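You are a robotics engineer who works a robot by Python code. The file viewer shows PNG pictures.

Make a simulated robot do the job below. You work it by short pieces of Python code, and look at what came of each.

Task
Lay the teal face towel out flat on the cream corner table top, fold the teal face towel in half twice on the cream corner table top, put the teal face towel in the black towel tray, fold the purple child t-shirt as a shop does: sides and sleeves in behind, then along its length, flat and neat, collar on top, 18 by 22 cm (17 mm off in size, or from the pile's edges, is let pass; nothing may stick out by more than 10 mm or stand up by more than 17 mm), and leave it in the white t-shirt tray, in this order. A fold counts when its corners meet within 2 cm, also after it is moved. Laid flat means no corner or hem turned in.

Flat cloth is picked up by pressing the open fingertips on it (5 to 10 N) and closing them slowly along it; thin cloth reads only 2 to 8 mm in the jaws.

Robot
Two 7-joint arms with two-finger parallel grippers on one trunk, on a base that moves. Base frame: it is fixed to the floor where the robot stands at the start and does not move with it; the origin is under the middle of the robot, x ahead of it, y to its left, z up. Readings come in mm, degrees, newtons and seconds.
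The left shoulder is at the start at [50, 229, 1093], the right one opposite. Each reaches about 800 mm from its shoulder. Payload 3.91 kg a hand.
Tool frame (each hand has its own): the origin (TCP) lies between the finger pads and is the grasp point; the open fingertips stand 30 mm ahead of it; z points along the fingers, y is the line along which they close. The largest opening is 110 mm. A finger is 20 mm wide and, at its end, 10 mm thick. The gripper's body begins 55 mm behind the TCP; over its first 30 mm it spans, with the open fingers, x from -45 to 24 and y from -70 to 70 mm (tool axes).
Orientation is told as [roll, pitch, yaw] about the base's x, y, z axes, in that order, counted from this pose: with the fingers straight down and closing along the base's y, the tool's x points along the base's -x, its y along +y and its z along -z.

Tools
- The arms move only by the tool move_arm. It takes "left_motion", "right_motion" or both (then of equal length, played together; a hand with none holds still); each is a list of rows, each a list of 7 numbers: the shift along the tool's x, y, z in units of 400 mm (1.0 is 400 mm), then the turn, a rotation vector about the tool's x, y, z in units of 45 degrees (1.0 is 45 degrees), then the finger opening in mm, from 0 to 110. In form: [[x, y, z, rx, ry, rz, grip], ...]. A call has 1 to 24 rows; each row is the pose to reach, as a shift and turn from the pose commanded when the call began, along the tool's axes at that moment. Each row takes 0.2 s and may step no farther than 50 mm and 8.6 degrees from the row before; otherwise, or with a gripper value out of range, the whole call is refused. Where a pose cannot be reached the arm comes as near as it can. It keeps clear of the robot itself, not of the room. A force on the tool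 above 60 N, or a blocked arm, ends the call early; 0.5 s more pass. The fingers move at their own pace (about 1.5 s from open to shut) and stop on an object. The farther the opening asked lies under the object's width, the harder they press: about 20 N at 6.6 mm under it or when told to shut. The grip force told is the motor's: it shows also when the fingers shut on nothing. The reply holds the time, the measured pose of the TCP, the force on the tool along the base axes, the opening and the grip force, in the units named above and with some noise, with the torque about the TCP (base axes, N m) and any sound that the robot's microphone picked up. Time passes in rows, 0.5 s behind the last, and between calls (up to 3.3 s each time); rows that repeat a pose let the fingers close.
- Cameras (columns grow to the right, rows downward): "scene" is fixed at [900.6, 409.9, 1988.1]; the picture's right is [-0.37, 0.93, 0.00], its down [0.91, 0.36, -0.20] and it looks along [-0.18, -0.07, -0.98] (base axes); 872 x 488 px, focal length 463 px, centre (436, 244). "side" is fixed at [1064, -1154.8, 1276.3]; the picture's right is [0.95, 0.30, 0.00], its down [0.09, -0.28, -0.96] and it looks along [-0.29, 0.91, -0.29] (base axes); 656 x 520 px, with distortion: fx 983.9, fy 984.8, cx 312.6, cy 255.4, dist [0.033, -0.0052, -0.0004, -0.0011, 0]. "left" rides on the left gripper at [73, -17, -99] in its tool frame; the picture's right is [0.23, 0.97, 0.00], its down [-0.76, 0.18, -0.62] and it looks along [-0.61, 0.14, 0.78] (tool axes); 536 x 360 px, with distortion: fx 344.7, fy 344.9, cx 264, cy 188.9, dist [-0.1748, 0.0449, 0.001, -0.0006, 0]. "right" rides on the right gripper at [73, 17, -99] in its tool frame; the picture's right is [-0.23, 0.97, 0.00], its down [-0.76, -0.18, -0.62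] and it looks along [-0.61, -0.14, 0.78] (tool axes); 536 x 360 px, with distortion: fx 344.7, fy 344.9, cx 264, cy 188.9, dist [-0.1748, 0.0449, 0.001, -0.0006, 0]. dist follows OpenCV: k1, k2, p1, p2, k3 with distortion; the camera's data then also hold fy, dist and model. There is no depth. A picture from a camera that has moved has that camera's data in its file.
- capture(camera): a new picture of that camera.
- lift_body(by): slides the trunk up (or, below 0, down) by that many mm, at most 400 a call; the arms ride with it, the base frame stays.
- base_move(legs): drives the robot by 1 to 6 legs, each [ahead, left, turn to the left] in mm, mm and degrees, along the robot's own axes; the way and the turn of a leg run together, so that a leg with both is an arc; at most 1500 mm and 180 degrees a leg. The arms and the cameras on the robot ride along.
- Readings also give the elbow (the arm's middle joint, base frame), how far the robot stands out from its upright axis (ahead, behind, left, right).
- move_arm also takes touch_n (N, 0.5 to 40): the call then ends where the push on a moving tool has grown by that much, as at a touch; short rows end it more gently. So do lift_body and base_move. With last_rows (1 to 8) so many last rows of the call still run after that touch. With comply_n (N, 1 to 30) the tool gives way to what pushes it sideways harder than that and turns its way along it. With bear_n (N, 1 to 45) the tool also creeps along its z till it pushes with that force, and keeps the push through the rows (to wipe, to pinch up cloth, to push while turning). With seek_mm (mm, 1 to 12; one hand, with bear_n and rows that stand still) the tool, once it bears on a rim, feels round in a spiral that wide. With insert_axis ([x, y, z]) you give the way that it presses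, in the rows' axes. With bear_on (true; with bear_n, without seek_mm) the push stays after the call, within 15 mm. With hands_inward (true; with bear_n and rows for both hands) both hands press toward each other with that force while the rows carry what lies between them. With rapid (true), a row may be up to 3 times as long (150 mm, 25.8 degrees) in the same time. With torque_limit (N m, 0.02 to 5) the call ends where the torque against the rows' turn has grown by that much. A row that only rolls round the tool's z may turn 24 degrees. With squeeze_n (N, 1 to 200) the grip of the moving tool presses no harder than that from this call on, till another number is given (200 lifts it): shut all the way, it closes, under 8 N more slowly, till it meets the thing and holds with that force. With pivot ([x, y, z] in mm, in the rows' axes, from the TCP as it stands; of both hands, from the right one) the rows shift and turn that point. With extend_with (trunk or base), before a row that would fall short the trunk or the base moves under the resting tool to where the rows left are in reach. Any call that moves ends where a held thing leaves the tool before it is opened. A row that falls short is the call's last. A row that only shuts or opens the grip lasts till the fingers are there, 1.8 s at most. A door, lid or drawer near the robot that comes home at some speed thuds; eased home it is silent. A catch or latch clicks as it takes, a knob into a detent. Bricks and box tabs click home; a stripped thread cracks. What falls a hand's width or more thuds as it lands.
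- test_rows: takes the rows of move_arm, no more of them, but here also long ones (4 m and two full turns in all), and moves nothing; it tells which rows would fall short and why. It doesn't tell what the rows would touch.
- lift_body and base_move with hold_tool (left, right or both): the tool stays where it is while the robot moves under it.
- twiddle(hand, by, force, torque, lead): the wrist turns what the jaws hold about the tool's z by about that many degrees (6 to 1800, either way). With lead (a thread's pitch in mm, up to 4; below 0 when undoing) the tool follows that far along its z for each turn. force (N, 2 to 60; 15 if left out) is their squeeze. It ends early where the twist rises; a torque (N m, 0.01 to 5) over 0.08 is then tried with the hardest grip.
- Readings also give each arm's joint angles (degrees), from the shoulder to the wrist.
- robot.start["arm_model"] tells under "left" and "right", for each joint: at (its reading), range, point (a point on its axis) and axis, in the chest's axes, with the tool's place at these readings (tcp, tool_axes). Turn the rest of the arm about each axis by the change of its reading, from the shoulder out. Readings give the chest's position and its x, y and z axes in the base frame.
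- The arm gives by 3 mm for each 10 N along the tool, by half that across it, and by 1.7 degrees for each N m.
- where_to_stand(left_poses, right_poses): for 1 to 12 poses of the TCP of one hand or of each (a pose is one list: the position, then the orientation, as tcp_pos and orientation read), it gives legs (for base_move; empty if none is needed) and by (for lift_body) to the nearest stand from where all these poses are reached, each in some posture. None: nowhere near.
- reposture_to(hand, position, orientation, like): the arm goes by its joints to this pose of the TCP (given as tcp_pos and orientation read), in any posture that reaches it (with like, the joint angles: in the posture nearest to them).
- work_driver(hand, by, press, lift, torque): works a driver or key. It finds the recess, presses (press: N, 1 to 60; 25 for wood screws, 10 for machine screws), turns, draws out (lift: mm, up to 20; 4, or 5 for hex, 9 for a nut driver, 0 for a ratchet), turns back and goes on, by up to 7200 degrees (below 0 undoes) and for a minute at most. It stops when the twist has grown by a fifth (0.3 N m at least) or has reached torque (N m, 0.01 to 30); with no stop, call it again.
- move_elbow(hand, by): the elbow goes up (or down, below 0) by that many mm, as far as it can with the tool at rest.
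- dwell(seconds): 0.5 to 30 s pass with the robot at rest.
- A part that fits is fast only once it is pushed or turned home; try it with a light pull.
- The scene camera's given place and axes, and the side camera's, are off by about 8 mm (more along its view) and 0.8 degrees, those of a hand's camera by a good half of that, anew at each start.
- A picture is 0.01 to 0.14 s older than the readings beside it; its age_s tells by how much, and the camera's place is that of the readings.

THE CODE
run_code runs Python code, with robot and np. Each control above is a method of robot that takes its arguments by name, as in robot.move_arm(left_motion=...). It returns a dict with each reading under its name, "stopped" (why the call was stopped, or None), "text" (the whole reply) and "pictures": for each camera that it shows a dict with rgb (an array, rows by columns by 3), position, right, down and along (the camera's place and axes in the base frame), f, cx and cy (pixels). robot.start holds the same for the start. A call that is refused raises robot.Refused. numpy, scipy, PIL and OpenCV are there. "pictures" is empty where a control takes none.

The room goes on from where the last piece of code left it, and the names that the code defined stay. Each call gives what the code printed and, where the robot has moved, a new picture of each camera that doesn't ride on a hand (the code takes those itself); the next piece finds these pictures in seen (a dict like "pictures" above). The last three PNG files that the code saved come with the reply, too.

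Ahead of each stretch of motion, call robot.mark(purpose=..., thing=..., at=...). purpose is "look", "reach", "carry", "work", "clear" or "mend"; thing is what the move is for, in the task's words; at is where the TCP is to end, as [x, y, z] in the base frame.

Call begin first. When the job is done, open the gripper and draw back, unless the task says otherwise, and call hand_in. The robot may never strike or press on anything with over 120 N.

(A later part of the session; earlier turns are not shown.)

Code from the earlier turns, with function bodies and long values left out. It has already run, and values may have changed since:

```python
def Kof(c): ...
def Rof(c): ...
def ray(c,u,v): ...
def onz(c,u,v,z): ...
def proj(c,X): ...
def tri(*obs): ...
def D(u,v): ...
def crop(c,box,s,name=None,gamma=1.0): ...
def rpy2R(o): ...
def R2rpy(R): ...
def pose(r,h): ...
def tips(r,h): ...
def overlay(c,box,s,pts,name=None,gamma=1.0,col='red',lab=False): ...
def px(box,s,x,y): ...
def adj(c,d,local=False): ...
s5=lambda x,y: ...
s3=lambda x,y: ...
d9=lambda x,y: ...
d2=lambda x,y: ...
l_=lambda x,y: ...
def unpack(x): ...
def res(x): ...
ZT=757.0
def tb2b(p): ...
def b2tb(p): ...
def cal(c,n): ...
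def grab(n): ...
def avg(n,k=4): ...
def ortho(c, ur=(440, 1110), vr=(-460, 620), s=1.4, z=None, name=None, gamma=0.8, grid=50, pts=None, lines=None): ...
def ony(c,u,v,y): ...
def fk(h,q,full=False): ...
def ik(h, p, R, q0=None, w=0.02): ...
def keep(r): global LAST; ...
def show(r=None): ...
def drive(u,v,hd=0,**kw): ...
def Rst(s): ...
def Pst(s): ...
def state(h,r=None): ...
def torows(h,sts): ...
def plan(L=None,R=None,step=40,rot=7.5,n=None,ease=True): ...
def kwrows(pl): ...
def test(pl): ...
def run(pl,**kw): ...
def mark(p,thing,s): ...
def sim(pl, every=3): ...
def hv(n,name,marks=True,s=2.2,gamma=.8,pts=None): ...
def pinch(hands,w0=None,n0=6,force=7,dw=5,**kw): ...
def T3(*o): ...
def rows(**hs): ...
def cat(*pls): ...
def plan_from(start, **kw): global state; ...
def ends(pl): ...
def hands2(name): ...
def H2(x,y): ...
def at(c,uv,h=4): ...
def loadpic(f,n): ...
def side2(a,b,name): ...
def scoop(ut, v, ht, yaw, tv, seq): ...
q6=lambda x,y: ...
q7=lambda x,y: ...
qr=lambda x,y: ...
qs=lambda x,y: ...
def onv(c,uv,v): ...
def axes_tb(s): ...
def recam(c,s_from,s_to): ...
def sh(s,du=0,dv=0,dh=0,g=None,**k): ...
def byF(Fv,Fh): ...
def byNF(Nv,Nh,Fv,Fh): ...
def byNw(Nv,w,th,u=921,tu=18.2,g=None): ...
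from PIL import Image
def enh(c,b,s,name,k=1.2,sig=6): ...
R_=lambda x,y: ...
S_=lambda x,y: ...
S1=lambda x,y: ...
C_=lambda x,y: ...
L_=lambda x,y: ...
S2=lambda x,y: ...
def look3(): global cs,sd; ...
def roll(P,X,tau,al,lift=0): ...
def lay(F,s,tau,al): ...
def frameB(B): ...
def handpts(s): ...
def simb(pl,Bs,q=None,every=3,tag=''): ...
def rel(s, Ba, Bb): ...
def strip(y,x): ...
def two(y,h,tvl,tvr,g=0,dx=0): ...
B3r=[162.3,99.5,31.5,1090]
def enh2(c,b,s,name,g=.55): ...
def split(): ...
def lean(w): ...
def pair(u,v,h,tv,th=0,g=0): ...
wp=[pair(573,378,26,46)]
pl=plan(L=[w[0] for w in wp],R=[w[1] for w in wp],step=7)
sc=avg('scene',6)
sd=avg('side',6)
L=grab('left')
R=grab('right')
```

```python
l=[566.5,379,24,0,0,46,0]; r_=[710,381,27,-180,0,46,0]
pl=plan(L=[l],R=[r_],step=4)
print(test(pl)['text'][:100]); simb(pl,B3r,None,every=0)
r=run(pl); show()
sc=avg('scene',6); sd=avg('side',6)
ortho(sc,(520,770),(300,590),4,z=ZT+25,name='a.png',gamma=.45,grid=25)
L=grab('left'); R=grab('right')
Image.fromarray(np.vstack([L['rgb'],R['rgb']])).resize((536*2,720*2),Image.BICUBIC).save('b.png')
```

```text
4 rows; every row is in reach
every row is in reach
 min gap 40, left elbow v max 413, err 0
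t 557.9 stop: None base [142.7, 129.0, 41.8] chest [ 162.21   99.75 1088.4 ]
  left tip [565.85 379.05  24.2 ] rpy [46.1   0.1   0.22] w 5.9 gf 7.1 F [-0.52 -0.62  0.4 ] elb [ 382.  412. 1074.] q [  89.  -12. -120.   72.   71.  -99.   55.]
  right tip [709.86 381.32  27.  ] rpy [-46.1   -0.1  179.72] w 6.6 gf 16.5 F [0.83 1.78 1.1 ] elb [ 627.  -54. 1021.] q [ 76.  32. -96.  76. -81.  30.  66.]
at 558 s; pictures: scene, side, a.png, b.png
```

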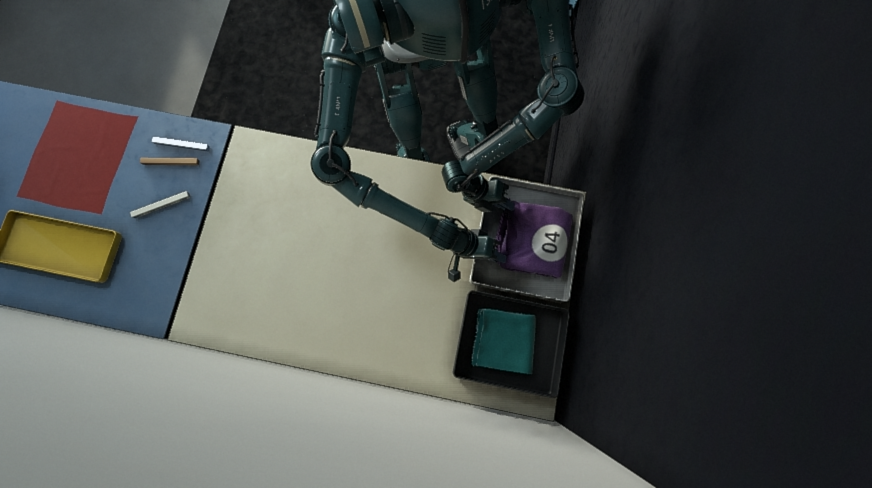

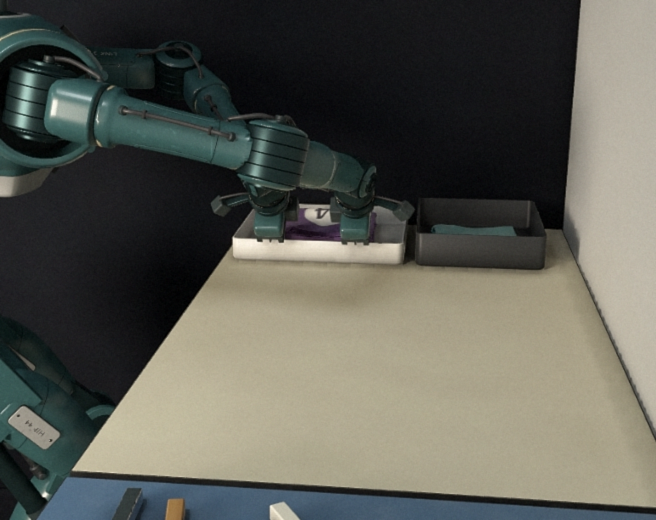

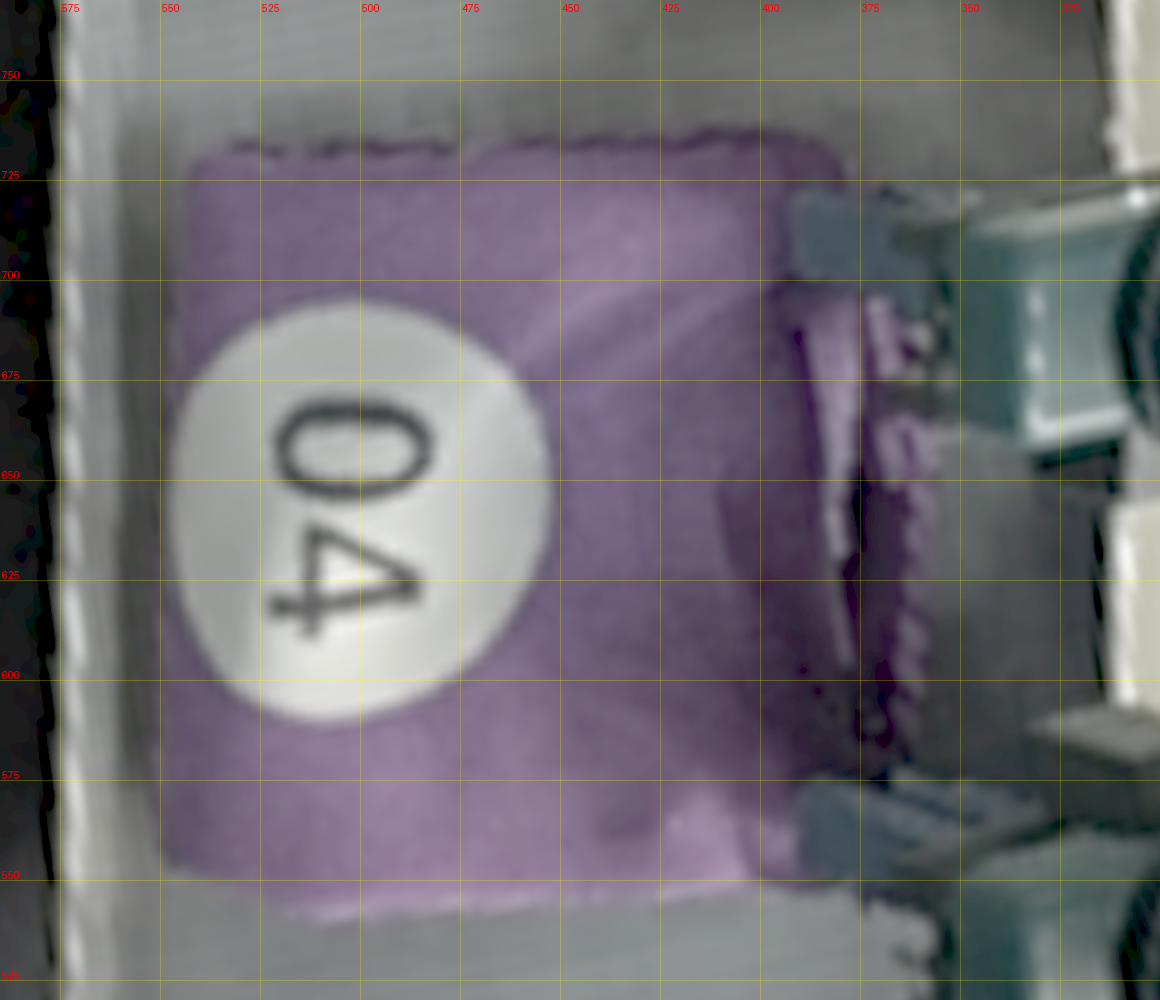

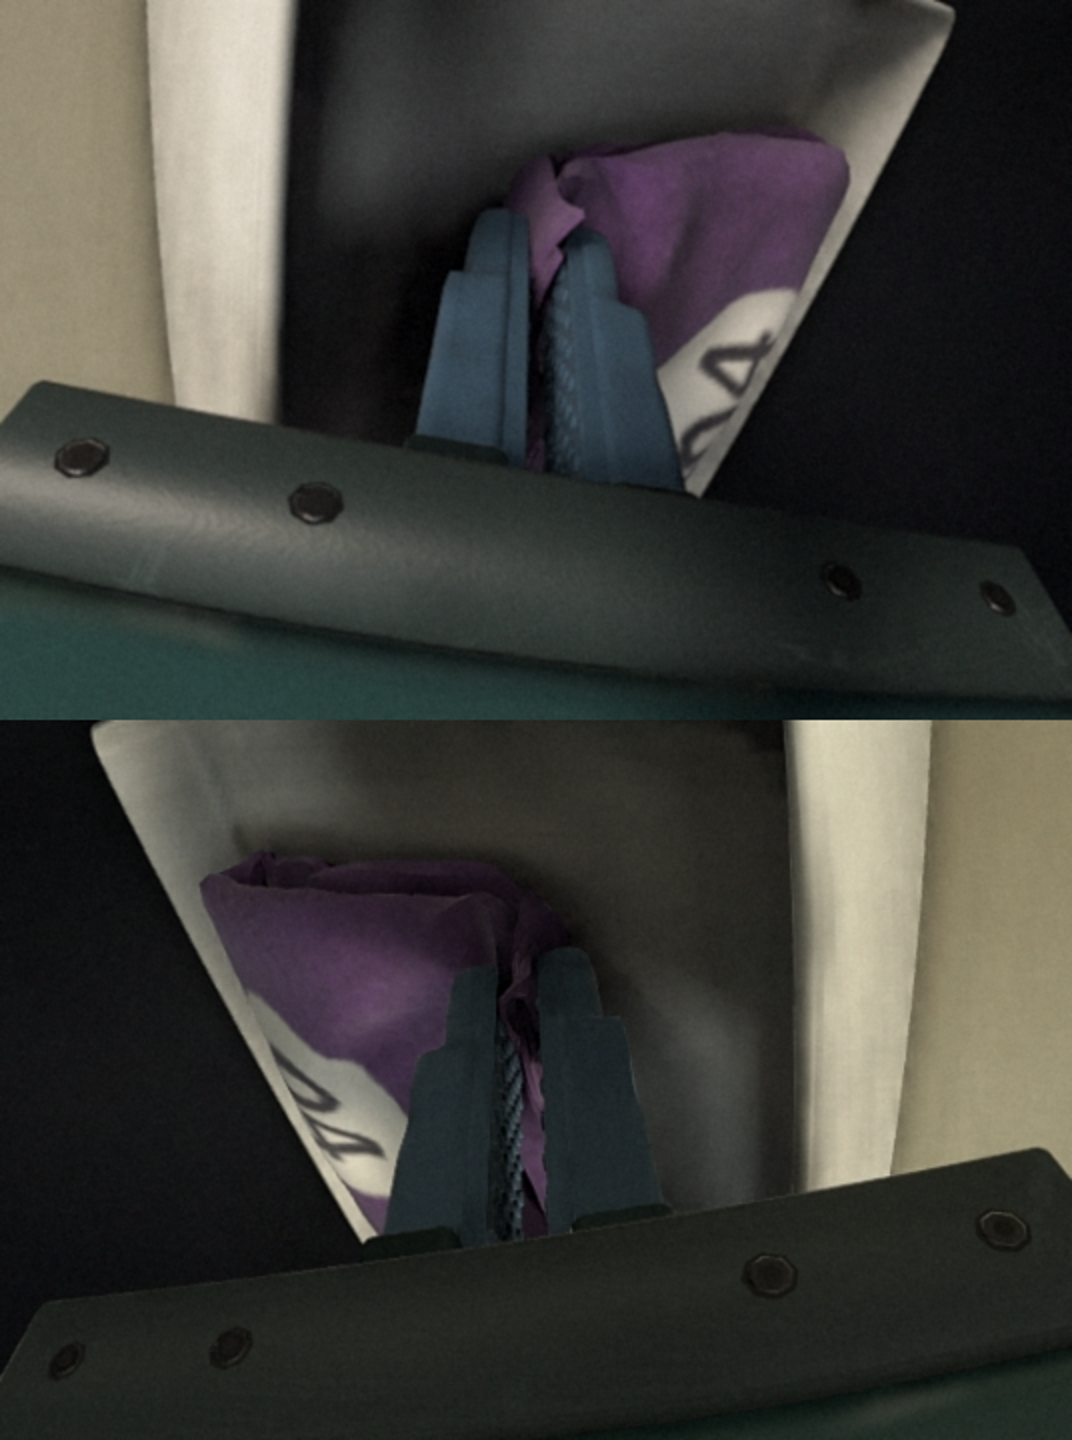

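```python
l=state('left'); r_=state('right')
l=[566,379,24,0,0,46,0]; r_=[710,381,27,-180,0,46,0]
def W(s,dv,dh,g,tv=46): return [s[0],s[1]+dv,s[2]+dh,s[3],0,tv,g]
mark('clear','purple child t-shirt',W(l,-45,52,24))
p0=rows(left=[W(l,0,0,22)]*2,right=[W(r_,0,0,22)]*2)
p1=plan_from({'left':W(l,0,0,22),'right':W(r_,0,0,22)},L=[W(l,-22,19,22),W(l,-45,44,22)],R=[W(r_,-22,19,22),W(r_,-45,44,22)],step=9)
pl=cat(p0,p1)
print(test(pl)['text'][:100]); simb(pl,B3r,None,every=4)
```

```text
11 rows; every row is in reach
every row is in reach
 0 gap 40  l q[  89  -11 -120   73   71  -99   55] e0 elb[382 412 318] r q[ 76  31 -96  75 -80  30  65] e0 elb[627 -54 264]
 4 gap 40  l q[  90  -13 -118   73   72 -101   56] e0 elb[384 404 323] r q[ 77  35 -96  79 -81  31  66] e0 elb[629 -71 272]
 8 gap 40  l q[  92  -15 -116   73   74 -104   56] e0 elb[388 392 334] r q[ 80  40 -96  85 -81  32  68] e0 elb[630 -96 286]
 10 gap 40  l q[  93  -16 -115   73   75 -105   56] e0 elb[388 388 338] r q[ 81  41 -96  87 -81  33  68] e0 elb[ 630 -104  290]
 min gap 40, left elbow v max 412, err 0
at 558 s; pictures: scene, side
```

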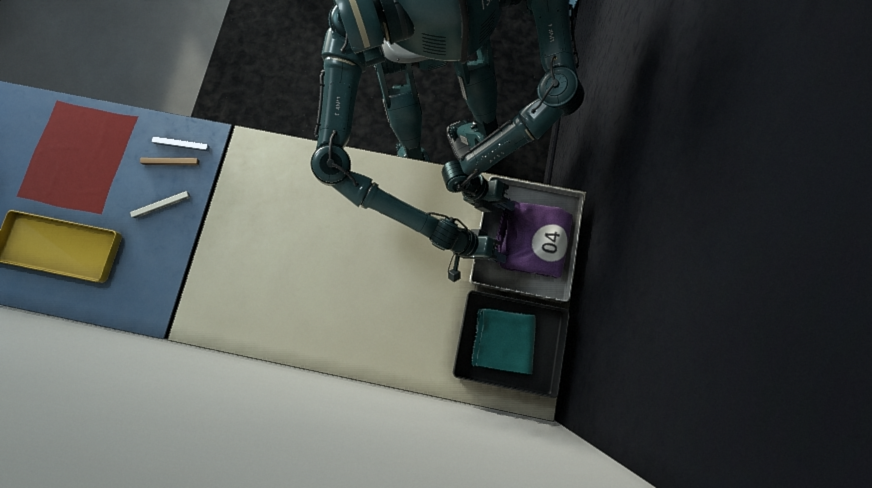

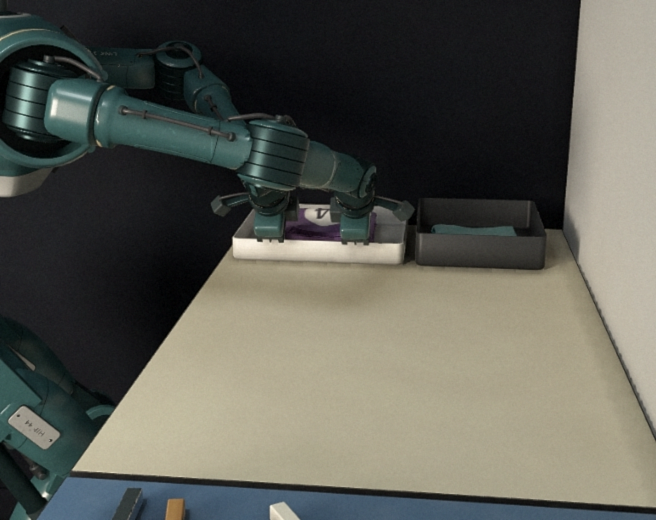

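```python
r=run(pl); show()
sc=avg('scene',6); sd=avg('side',6)
ortho(sc,(520,770),(300,590),4,z=ZT+20,name='a.png',gamma=.45,grid=25)
L=grab('left'); R=grab('right')
Image.fromarray((255*(np.vstack([L['rgb'],R['rgb']])/255)**.65).astype(np.uint8)).resize((536*2,720*2),Image.BICUBIC).save('b.png')
enh2(sd,(242,180,412,270),7,'c.png')
```

```text
t 560.7 stop: None base [142.7, 129.0, 41.8] chest [ 162.21   99.75 1088.4 ]
  left tip [566.1  333.7   68.31] rpy [45.6   0.    0.32] w 21.8 gf 0.0 F [-0.73 -0.68  0.3 ] elb [ 388.  390. 1092.] q [  92.  -16. -114.   73.   74. -105.   56.]
  right tip [710.37 335.87  70.7 ] rpy [ -46.1    -0.1  -179.78] w 21.4 gf 0.1 F [1.22 1.71 0.8 ] elb [ 630. -105. 1045.] q [ 80.  42. -95.  87. -81.  34.  68.]
at 561 s; pictures: scene, side, a.png, b.png, c.png
```

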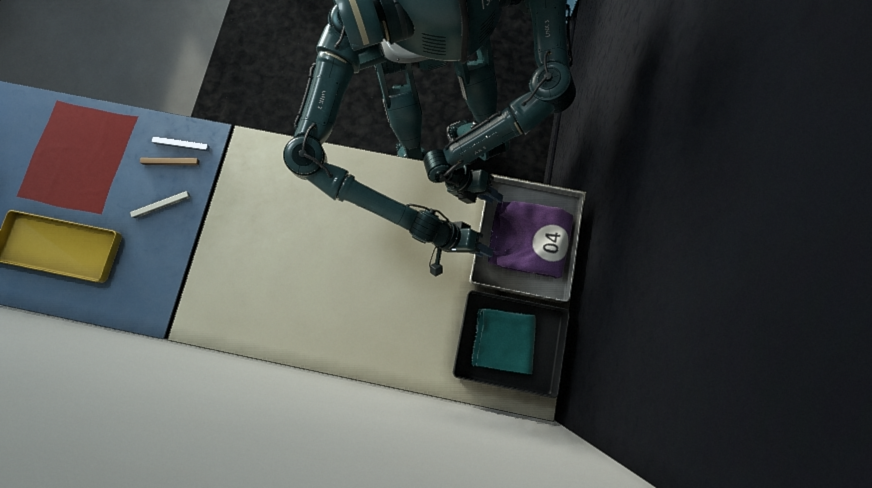

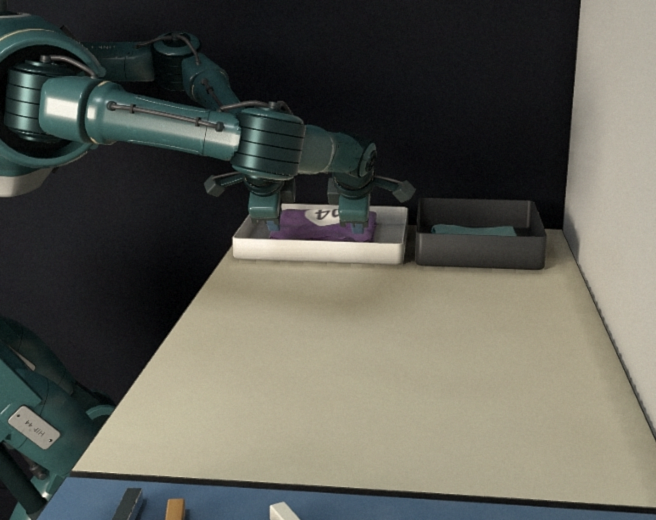

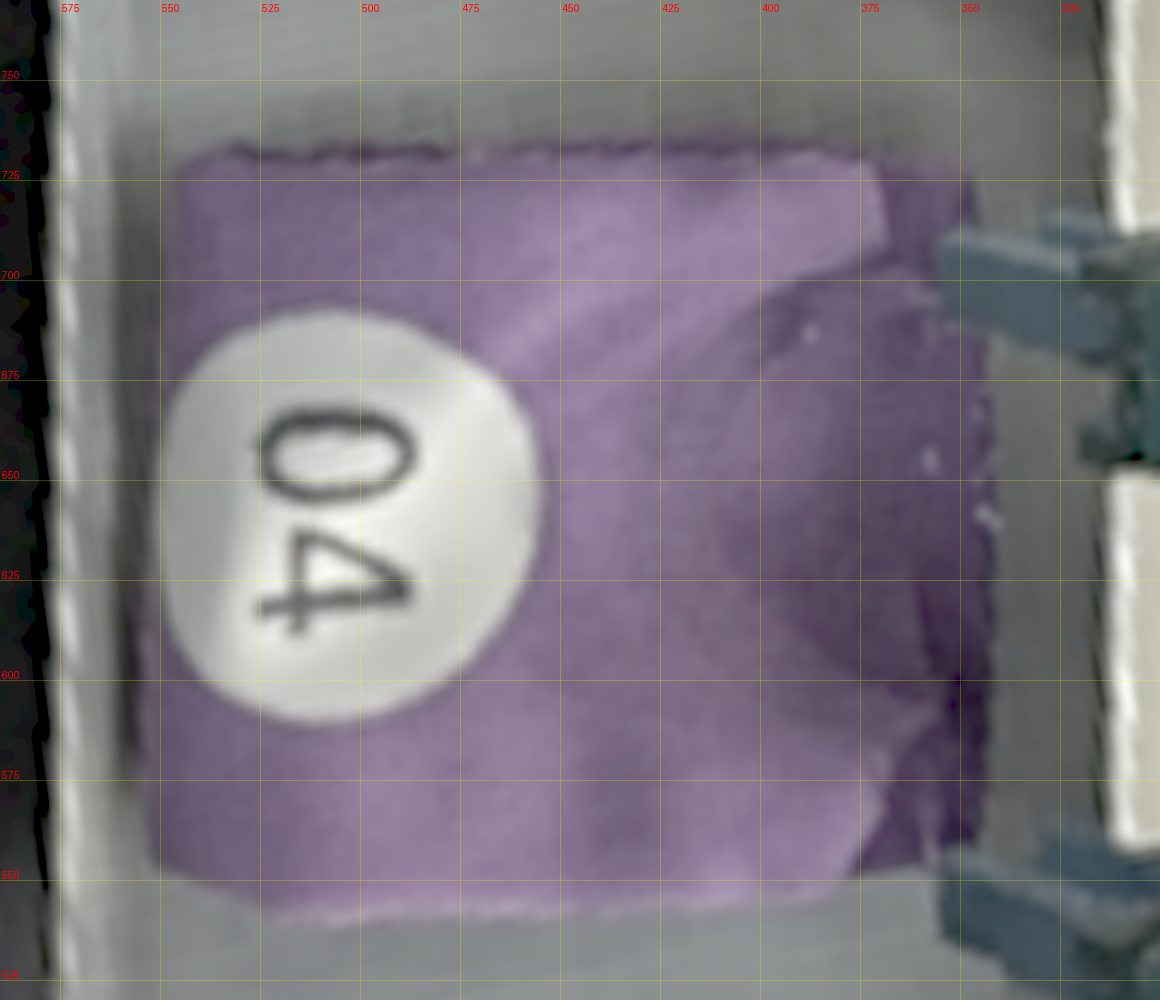

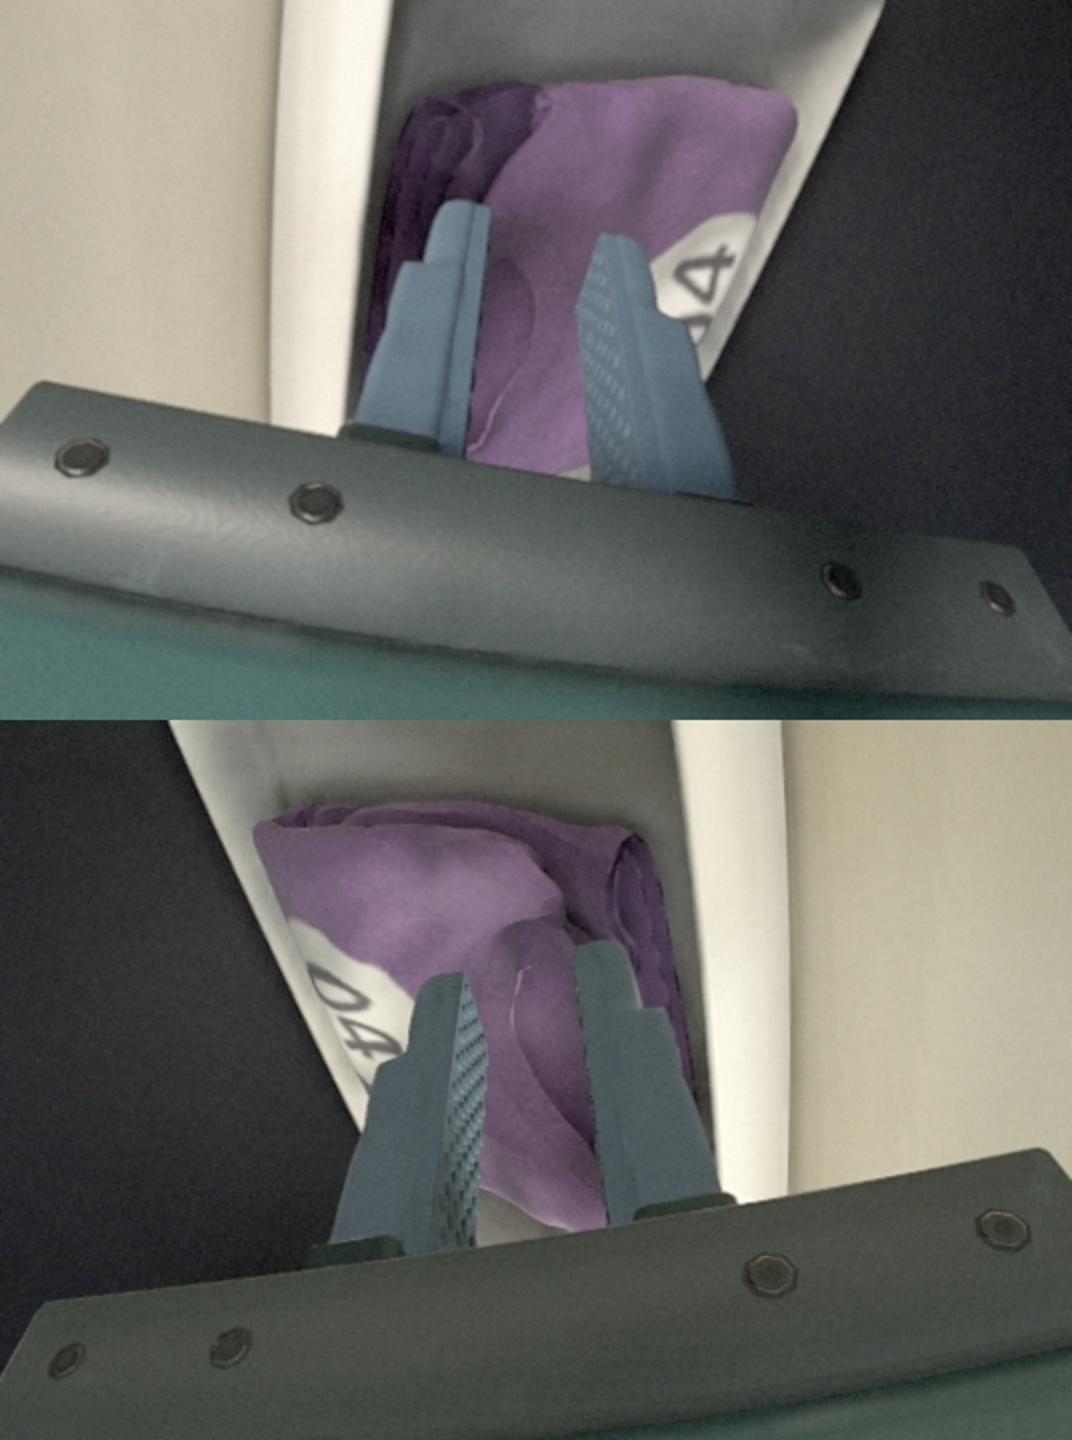

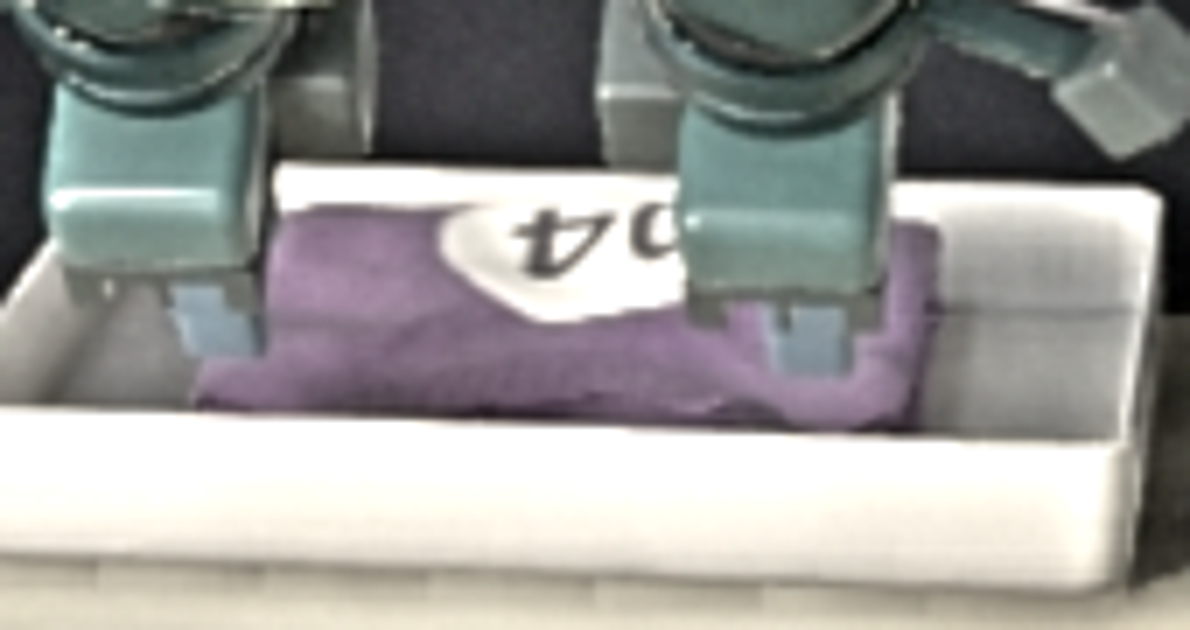

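```python
L=avg('left',8); R=avg('right',8)
enh(L,(170,20,420,250),5,'a.png',k=1.0,sig=14)
enh(R,(110,25,370,265),5,'b.png',k=1.0,sig=14)
a=ortho(L,(520,770),(300,590),3,z=ZT+20,gamma=.5,grid=25); b=ortho(R,(520,770),(300,590),3,z=ZT+20,gamma=.5,grid=25)
Image.fromarray(np.hstack([np.array(a),np.array(b)])).save('c.png')
print(b2tb(L['position'])-[0,0,ZT],b2tb(R['position'])-[0,0,ZT])
```

```text
[496.91 228.48 145.73] [780.56 234.43 146.46]
at 561 s; pictures: a.png, b.png, c.png
```

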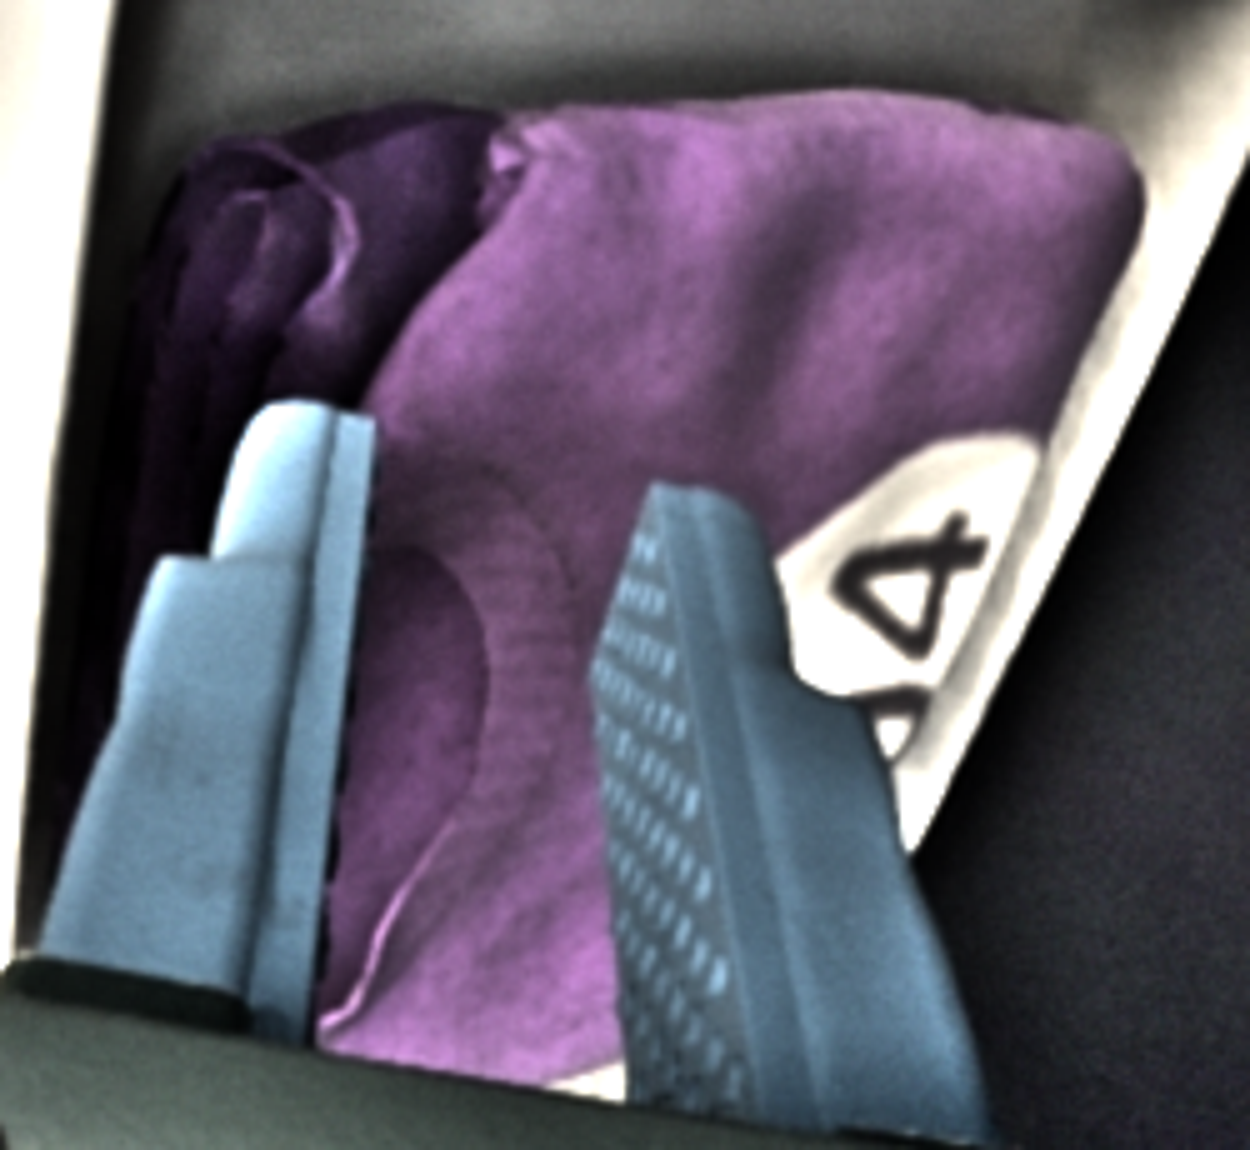

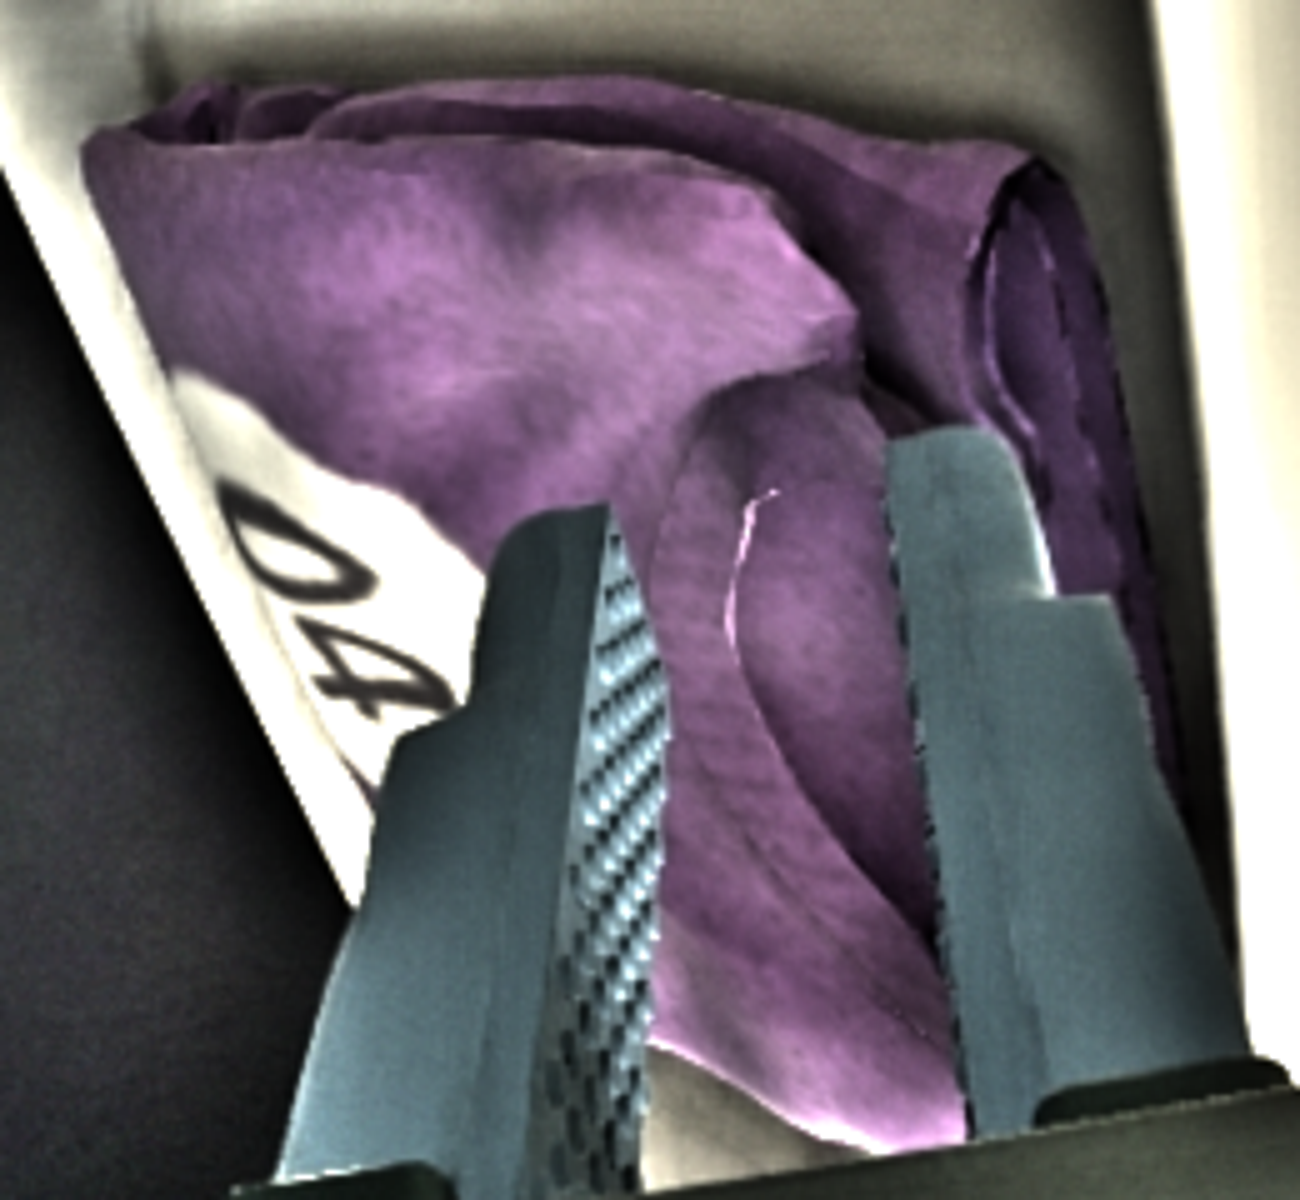

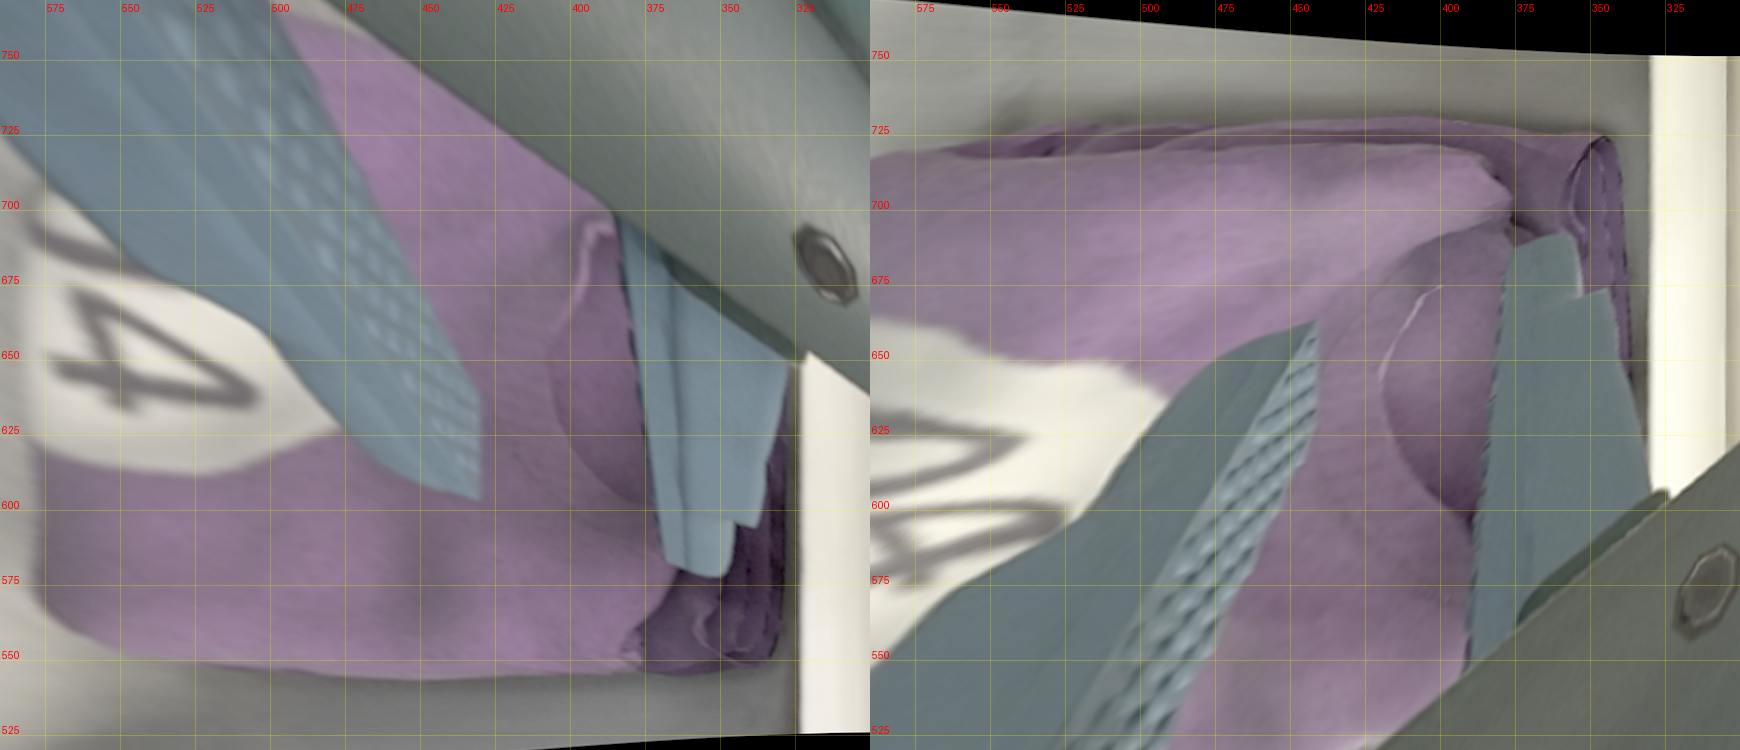

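```python
def sp(u,v,h):
    # scene pixel of an ortho point
    X=tb2b(np.array([u,v,ZT+h])); q=(X-sc['position'])@Rof(sc).T; return (sc['f']*q[0]/q[2]+sc['cx'],sc['f']*q[1]/q[2]+sc['cy'])
o=lambda x,y:sp(770-y/4,590-x/4,20)
bL=(170,20,420,250); bR=(110,25,370,265); bS=(242,180,412,270)
F={'4apex':dict(sc=o(407,598),L=px(bL,5,840,582),R=px(bR,5,450,715),sd=px(bS,7,540,272)),
   '4cross':dict(sc=o(298,610),L=px(bL,5,950,548),R=px(bR,5,360,690),sd=px(bS,7,545,231)),
   '4corner':dict(sc=o(300,535),L=px(bL,5,920,650),R=px(bR,5,305,630),sd=px(bS,7,605,228)),
   '0near':dict(sc=o(410,455),R=px(bR,5,370,590)),
   'neck':dict(sc=o(728,520),L=px(bL,5,487,700),R=px(bR,5,735,660)),
   'shL':dict(sc=o(850,882),L=px(bL,5,497,140)),
   'shR':dict(sc=o(872,165),R=px(bR,5,765,190)),
   'shR2':dict(sc=o(885,250),R=px(bR,5,858,320)),
   'hemR':dict(sc=o(972,178),R=px(bR,5,1050,165)),
   'hemL':dict(sc=o(975,840),L=px(bL,5,190,165)),
   'foldR':dict(sc=o(185,165),R=px(bR,5,85,150),sd=px(bS,7,935,225)),
   'foldL':dict(sc=o(155,858),L=px(bL,5,1135,170),sd=px(bS,7,300,212)),
}
C=dict(sc=sc,L=L,R=R,sd=sd)
import itertools
for k,f in F.items():
    s=k
    for a,b in itertools.combinations(f,2):
        if {a,b} in ({'L','sd'},{'R','sd'}): continue
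        try:
            p,e=T3((C[a],*f[a]),(C[b],*f[b]))
        except Exception as ex:
            p,e=T3((C[a],f[a]),(C[b],f[b]))
        s+='\n    %s-%s %s e%s'%(a,b,p.round(0),np.round(e,1))
    print(s)
```

```text
4apex
    sc-L [626. 485.  31.] e[2.5 2.5]
    sc-R [624. 483.  40.] e[2.4 2.4]
    sc-sd [625. 486.  34.] e[0.6 0.6]
    L-R [624. 477.  38.] e[4.4 4.4]
4cross
    sc-L [623. 511.  36.] e[1. 1.]
    sc-R [622. 509.  44.] e[1.8 1.8]
    sc-sd [623. 511.  38.] e[0.5 0.5]
    L-R [621. 507.  41.] e[3.6 3.6]
4corner
    sc-L [643. 510.  40.] e[1.4 1.4]
    sc-R [641. 507.  50.] e[2.7 2.7]
    sc-sd [641. 511.  40.] e[0.5 0.5]
    L-R [640. 503.  47.] e[4.5 4.5]
0near
    sc-R [658. 480.  46.] e[5.1 5.1]
neck
    sc-L [639. 409.  17.] e[0.6 0.6]
    sc-R [645. 409.  27.] e[3.4 3.4]
    L-R [642. 416.  18.] e[4.3 4.3]
shL
    sc-L [549. 378.  20.] e[0. 0.]
shR
    sc-R [728. 370.  35.] e[3.1 3.1]
shR2
    sc-R [708. 368.  28.] e[0.7 0.7]
hemR
    sc-R [724. 347.  17.] e[1. 1.]
hemL
    sc-L [556. 347.   5.] e[0.6 0.6]
foldR
    sc-R [728. 539.  39.] e[3.8 3.8]
    sc-sd [731. 540.  36.] e[1. 1.]
foldL
    sc-L [556. 550.  24.] e[0.4 0.4]
    sc-sd [554. 549.  31.] e[4.8 4.8]
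at 561 s; pictures: none, as the robot has not moved
```

```python
l=[562,352,135,0,0,28,90]; r_=[716,352,138,-180,0,28,90]
pl=plan(L=[[565,335,90,0,0,42,35],l],R=[[711,337,93,-180,0,42,35],r_],step=20)
t=test(pl); print(t['text'][:200]); simb(pl,B3r,None,every=2)
if 'every row' in t['text']:
    mark('clear','purple child t-shirt',l)
    r=run(pl); show()
    L2=avg('left',8); R2=avg('right',8); sc=avg('scene',8); sd=avg('side',8)
    Image.fromarray((255*(np.vstack([L2['rgb'],R2['rgb']])/255)**.65).astype(np.uint8)).resize((536*2,720*2),Image.BICUBIC).save('b.png')
    a=ortho(L2,(520,770),(300,590),3,z=ZT+20,gamma=.5,grid=25); b=ortho(R2,(520,770),(300,590),3,z=ZT+20,gamma=.5,grid=25)
    Image.fromarray(np.hstack([np.array(a),np.array(b)])).save('c.png')
    enh2(sd,(242,180,412,270),7,'a.png')
```

```text
5 rows; every row is in reach
every row is in reach
 0 gap 41  l q[  93  -14 -113   74   75 -105   56] e0 elb[387 396 343] r q[ 82  41 -96  87 -81  36  70] e0 elb[ 631 -102  297]
 2 gap 45  l q[  97   -7 -106   80   79 -104   53] e0 elb[374 430 366] r q[ 90  36 -97  84 -80  48  75] e0 elb[635 -76 330]
 4 gap 50  l q[  99    0 -101   83   82 -102   50] e0 elb[358 464 377] r q[ 95  30 -98  76 -78  58  76] e0 elb[633 -40 353]
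 min gap 41, left elbow v max 464, err 0
t 562.3 stop: None base [142.7, 129.0, 41.8] chest [ 162.22   99.85 1088.7 ]
  left tip [561.99 352.09 134.74] rpy [28.1  -0.2  -0.28] w 89.7 gf 0.0 F [-1.09 -0.41  0.2 ] elb [ 356.  464. 1136.] q [ 100.   -0. -102.   84.   83. -101.   50.]
  right tip [715.29 351.79 138.24] rpy [ -28.1    -0.1  -179.98] w 90.1 gf 0.1 F [0.53 1.23 0.4 ] elb [ 634.  -41. 1108.] q [ 94.  30. -97.  77. -78.  59.  76.]
at 562 s; pictures: scene, side, b.png, c.png, a.png
```

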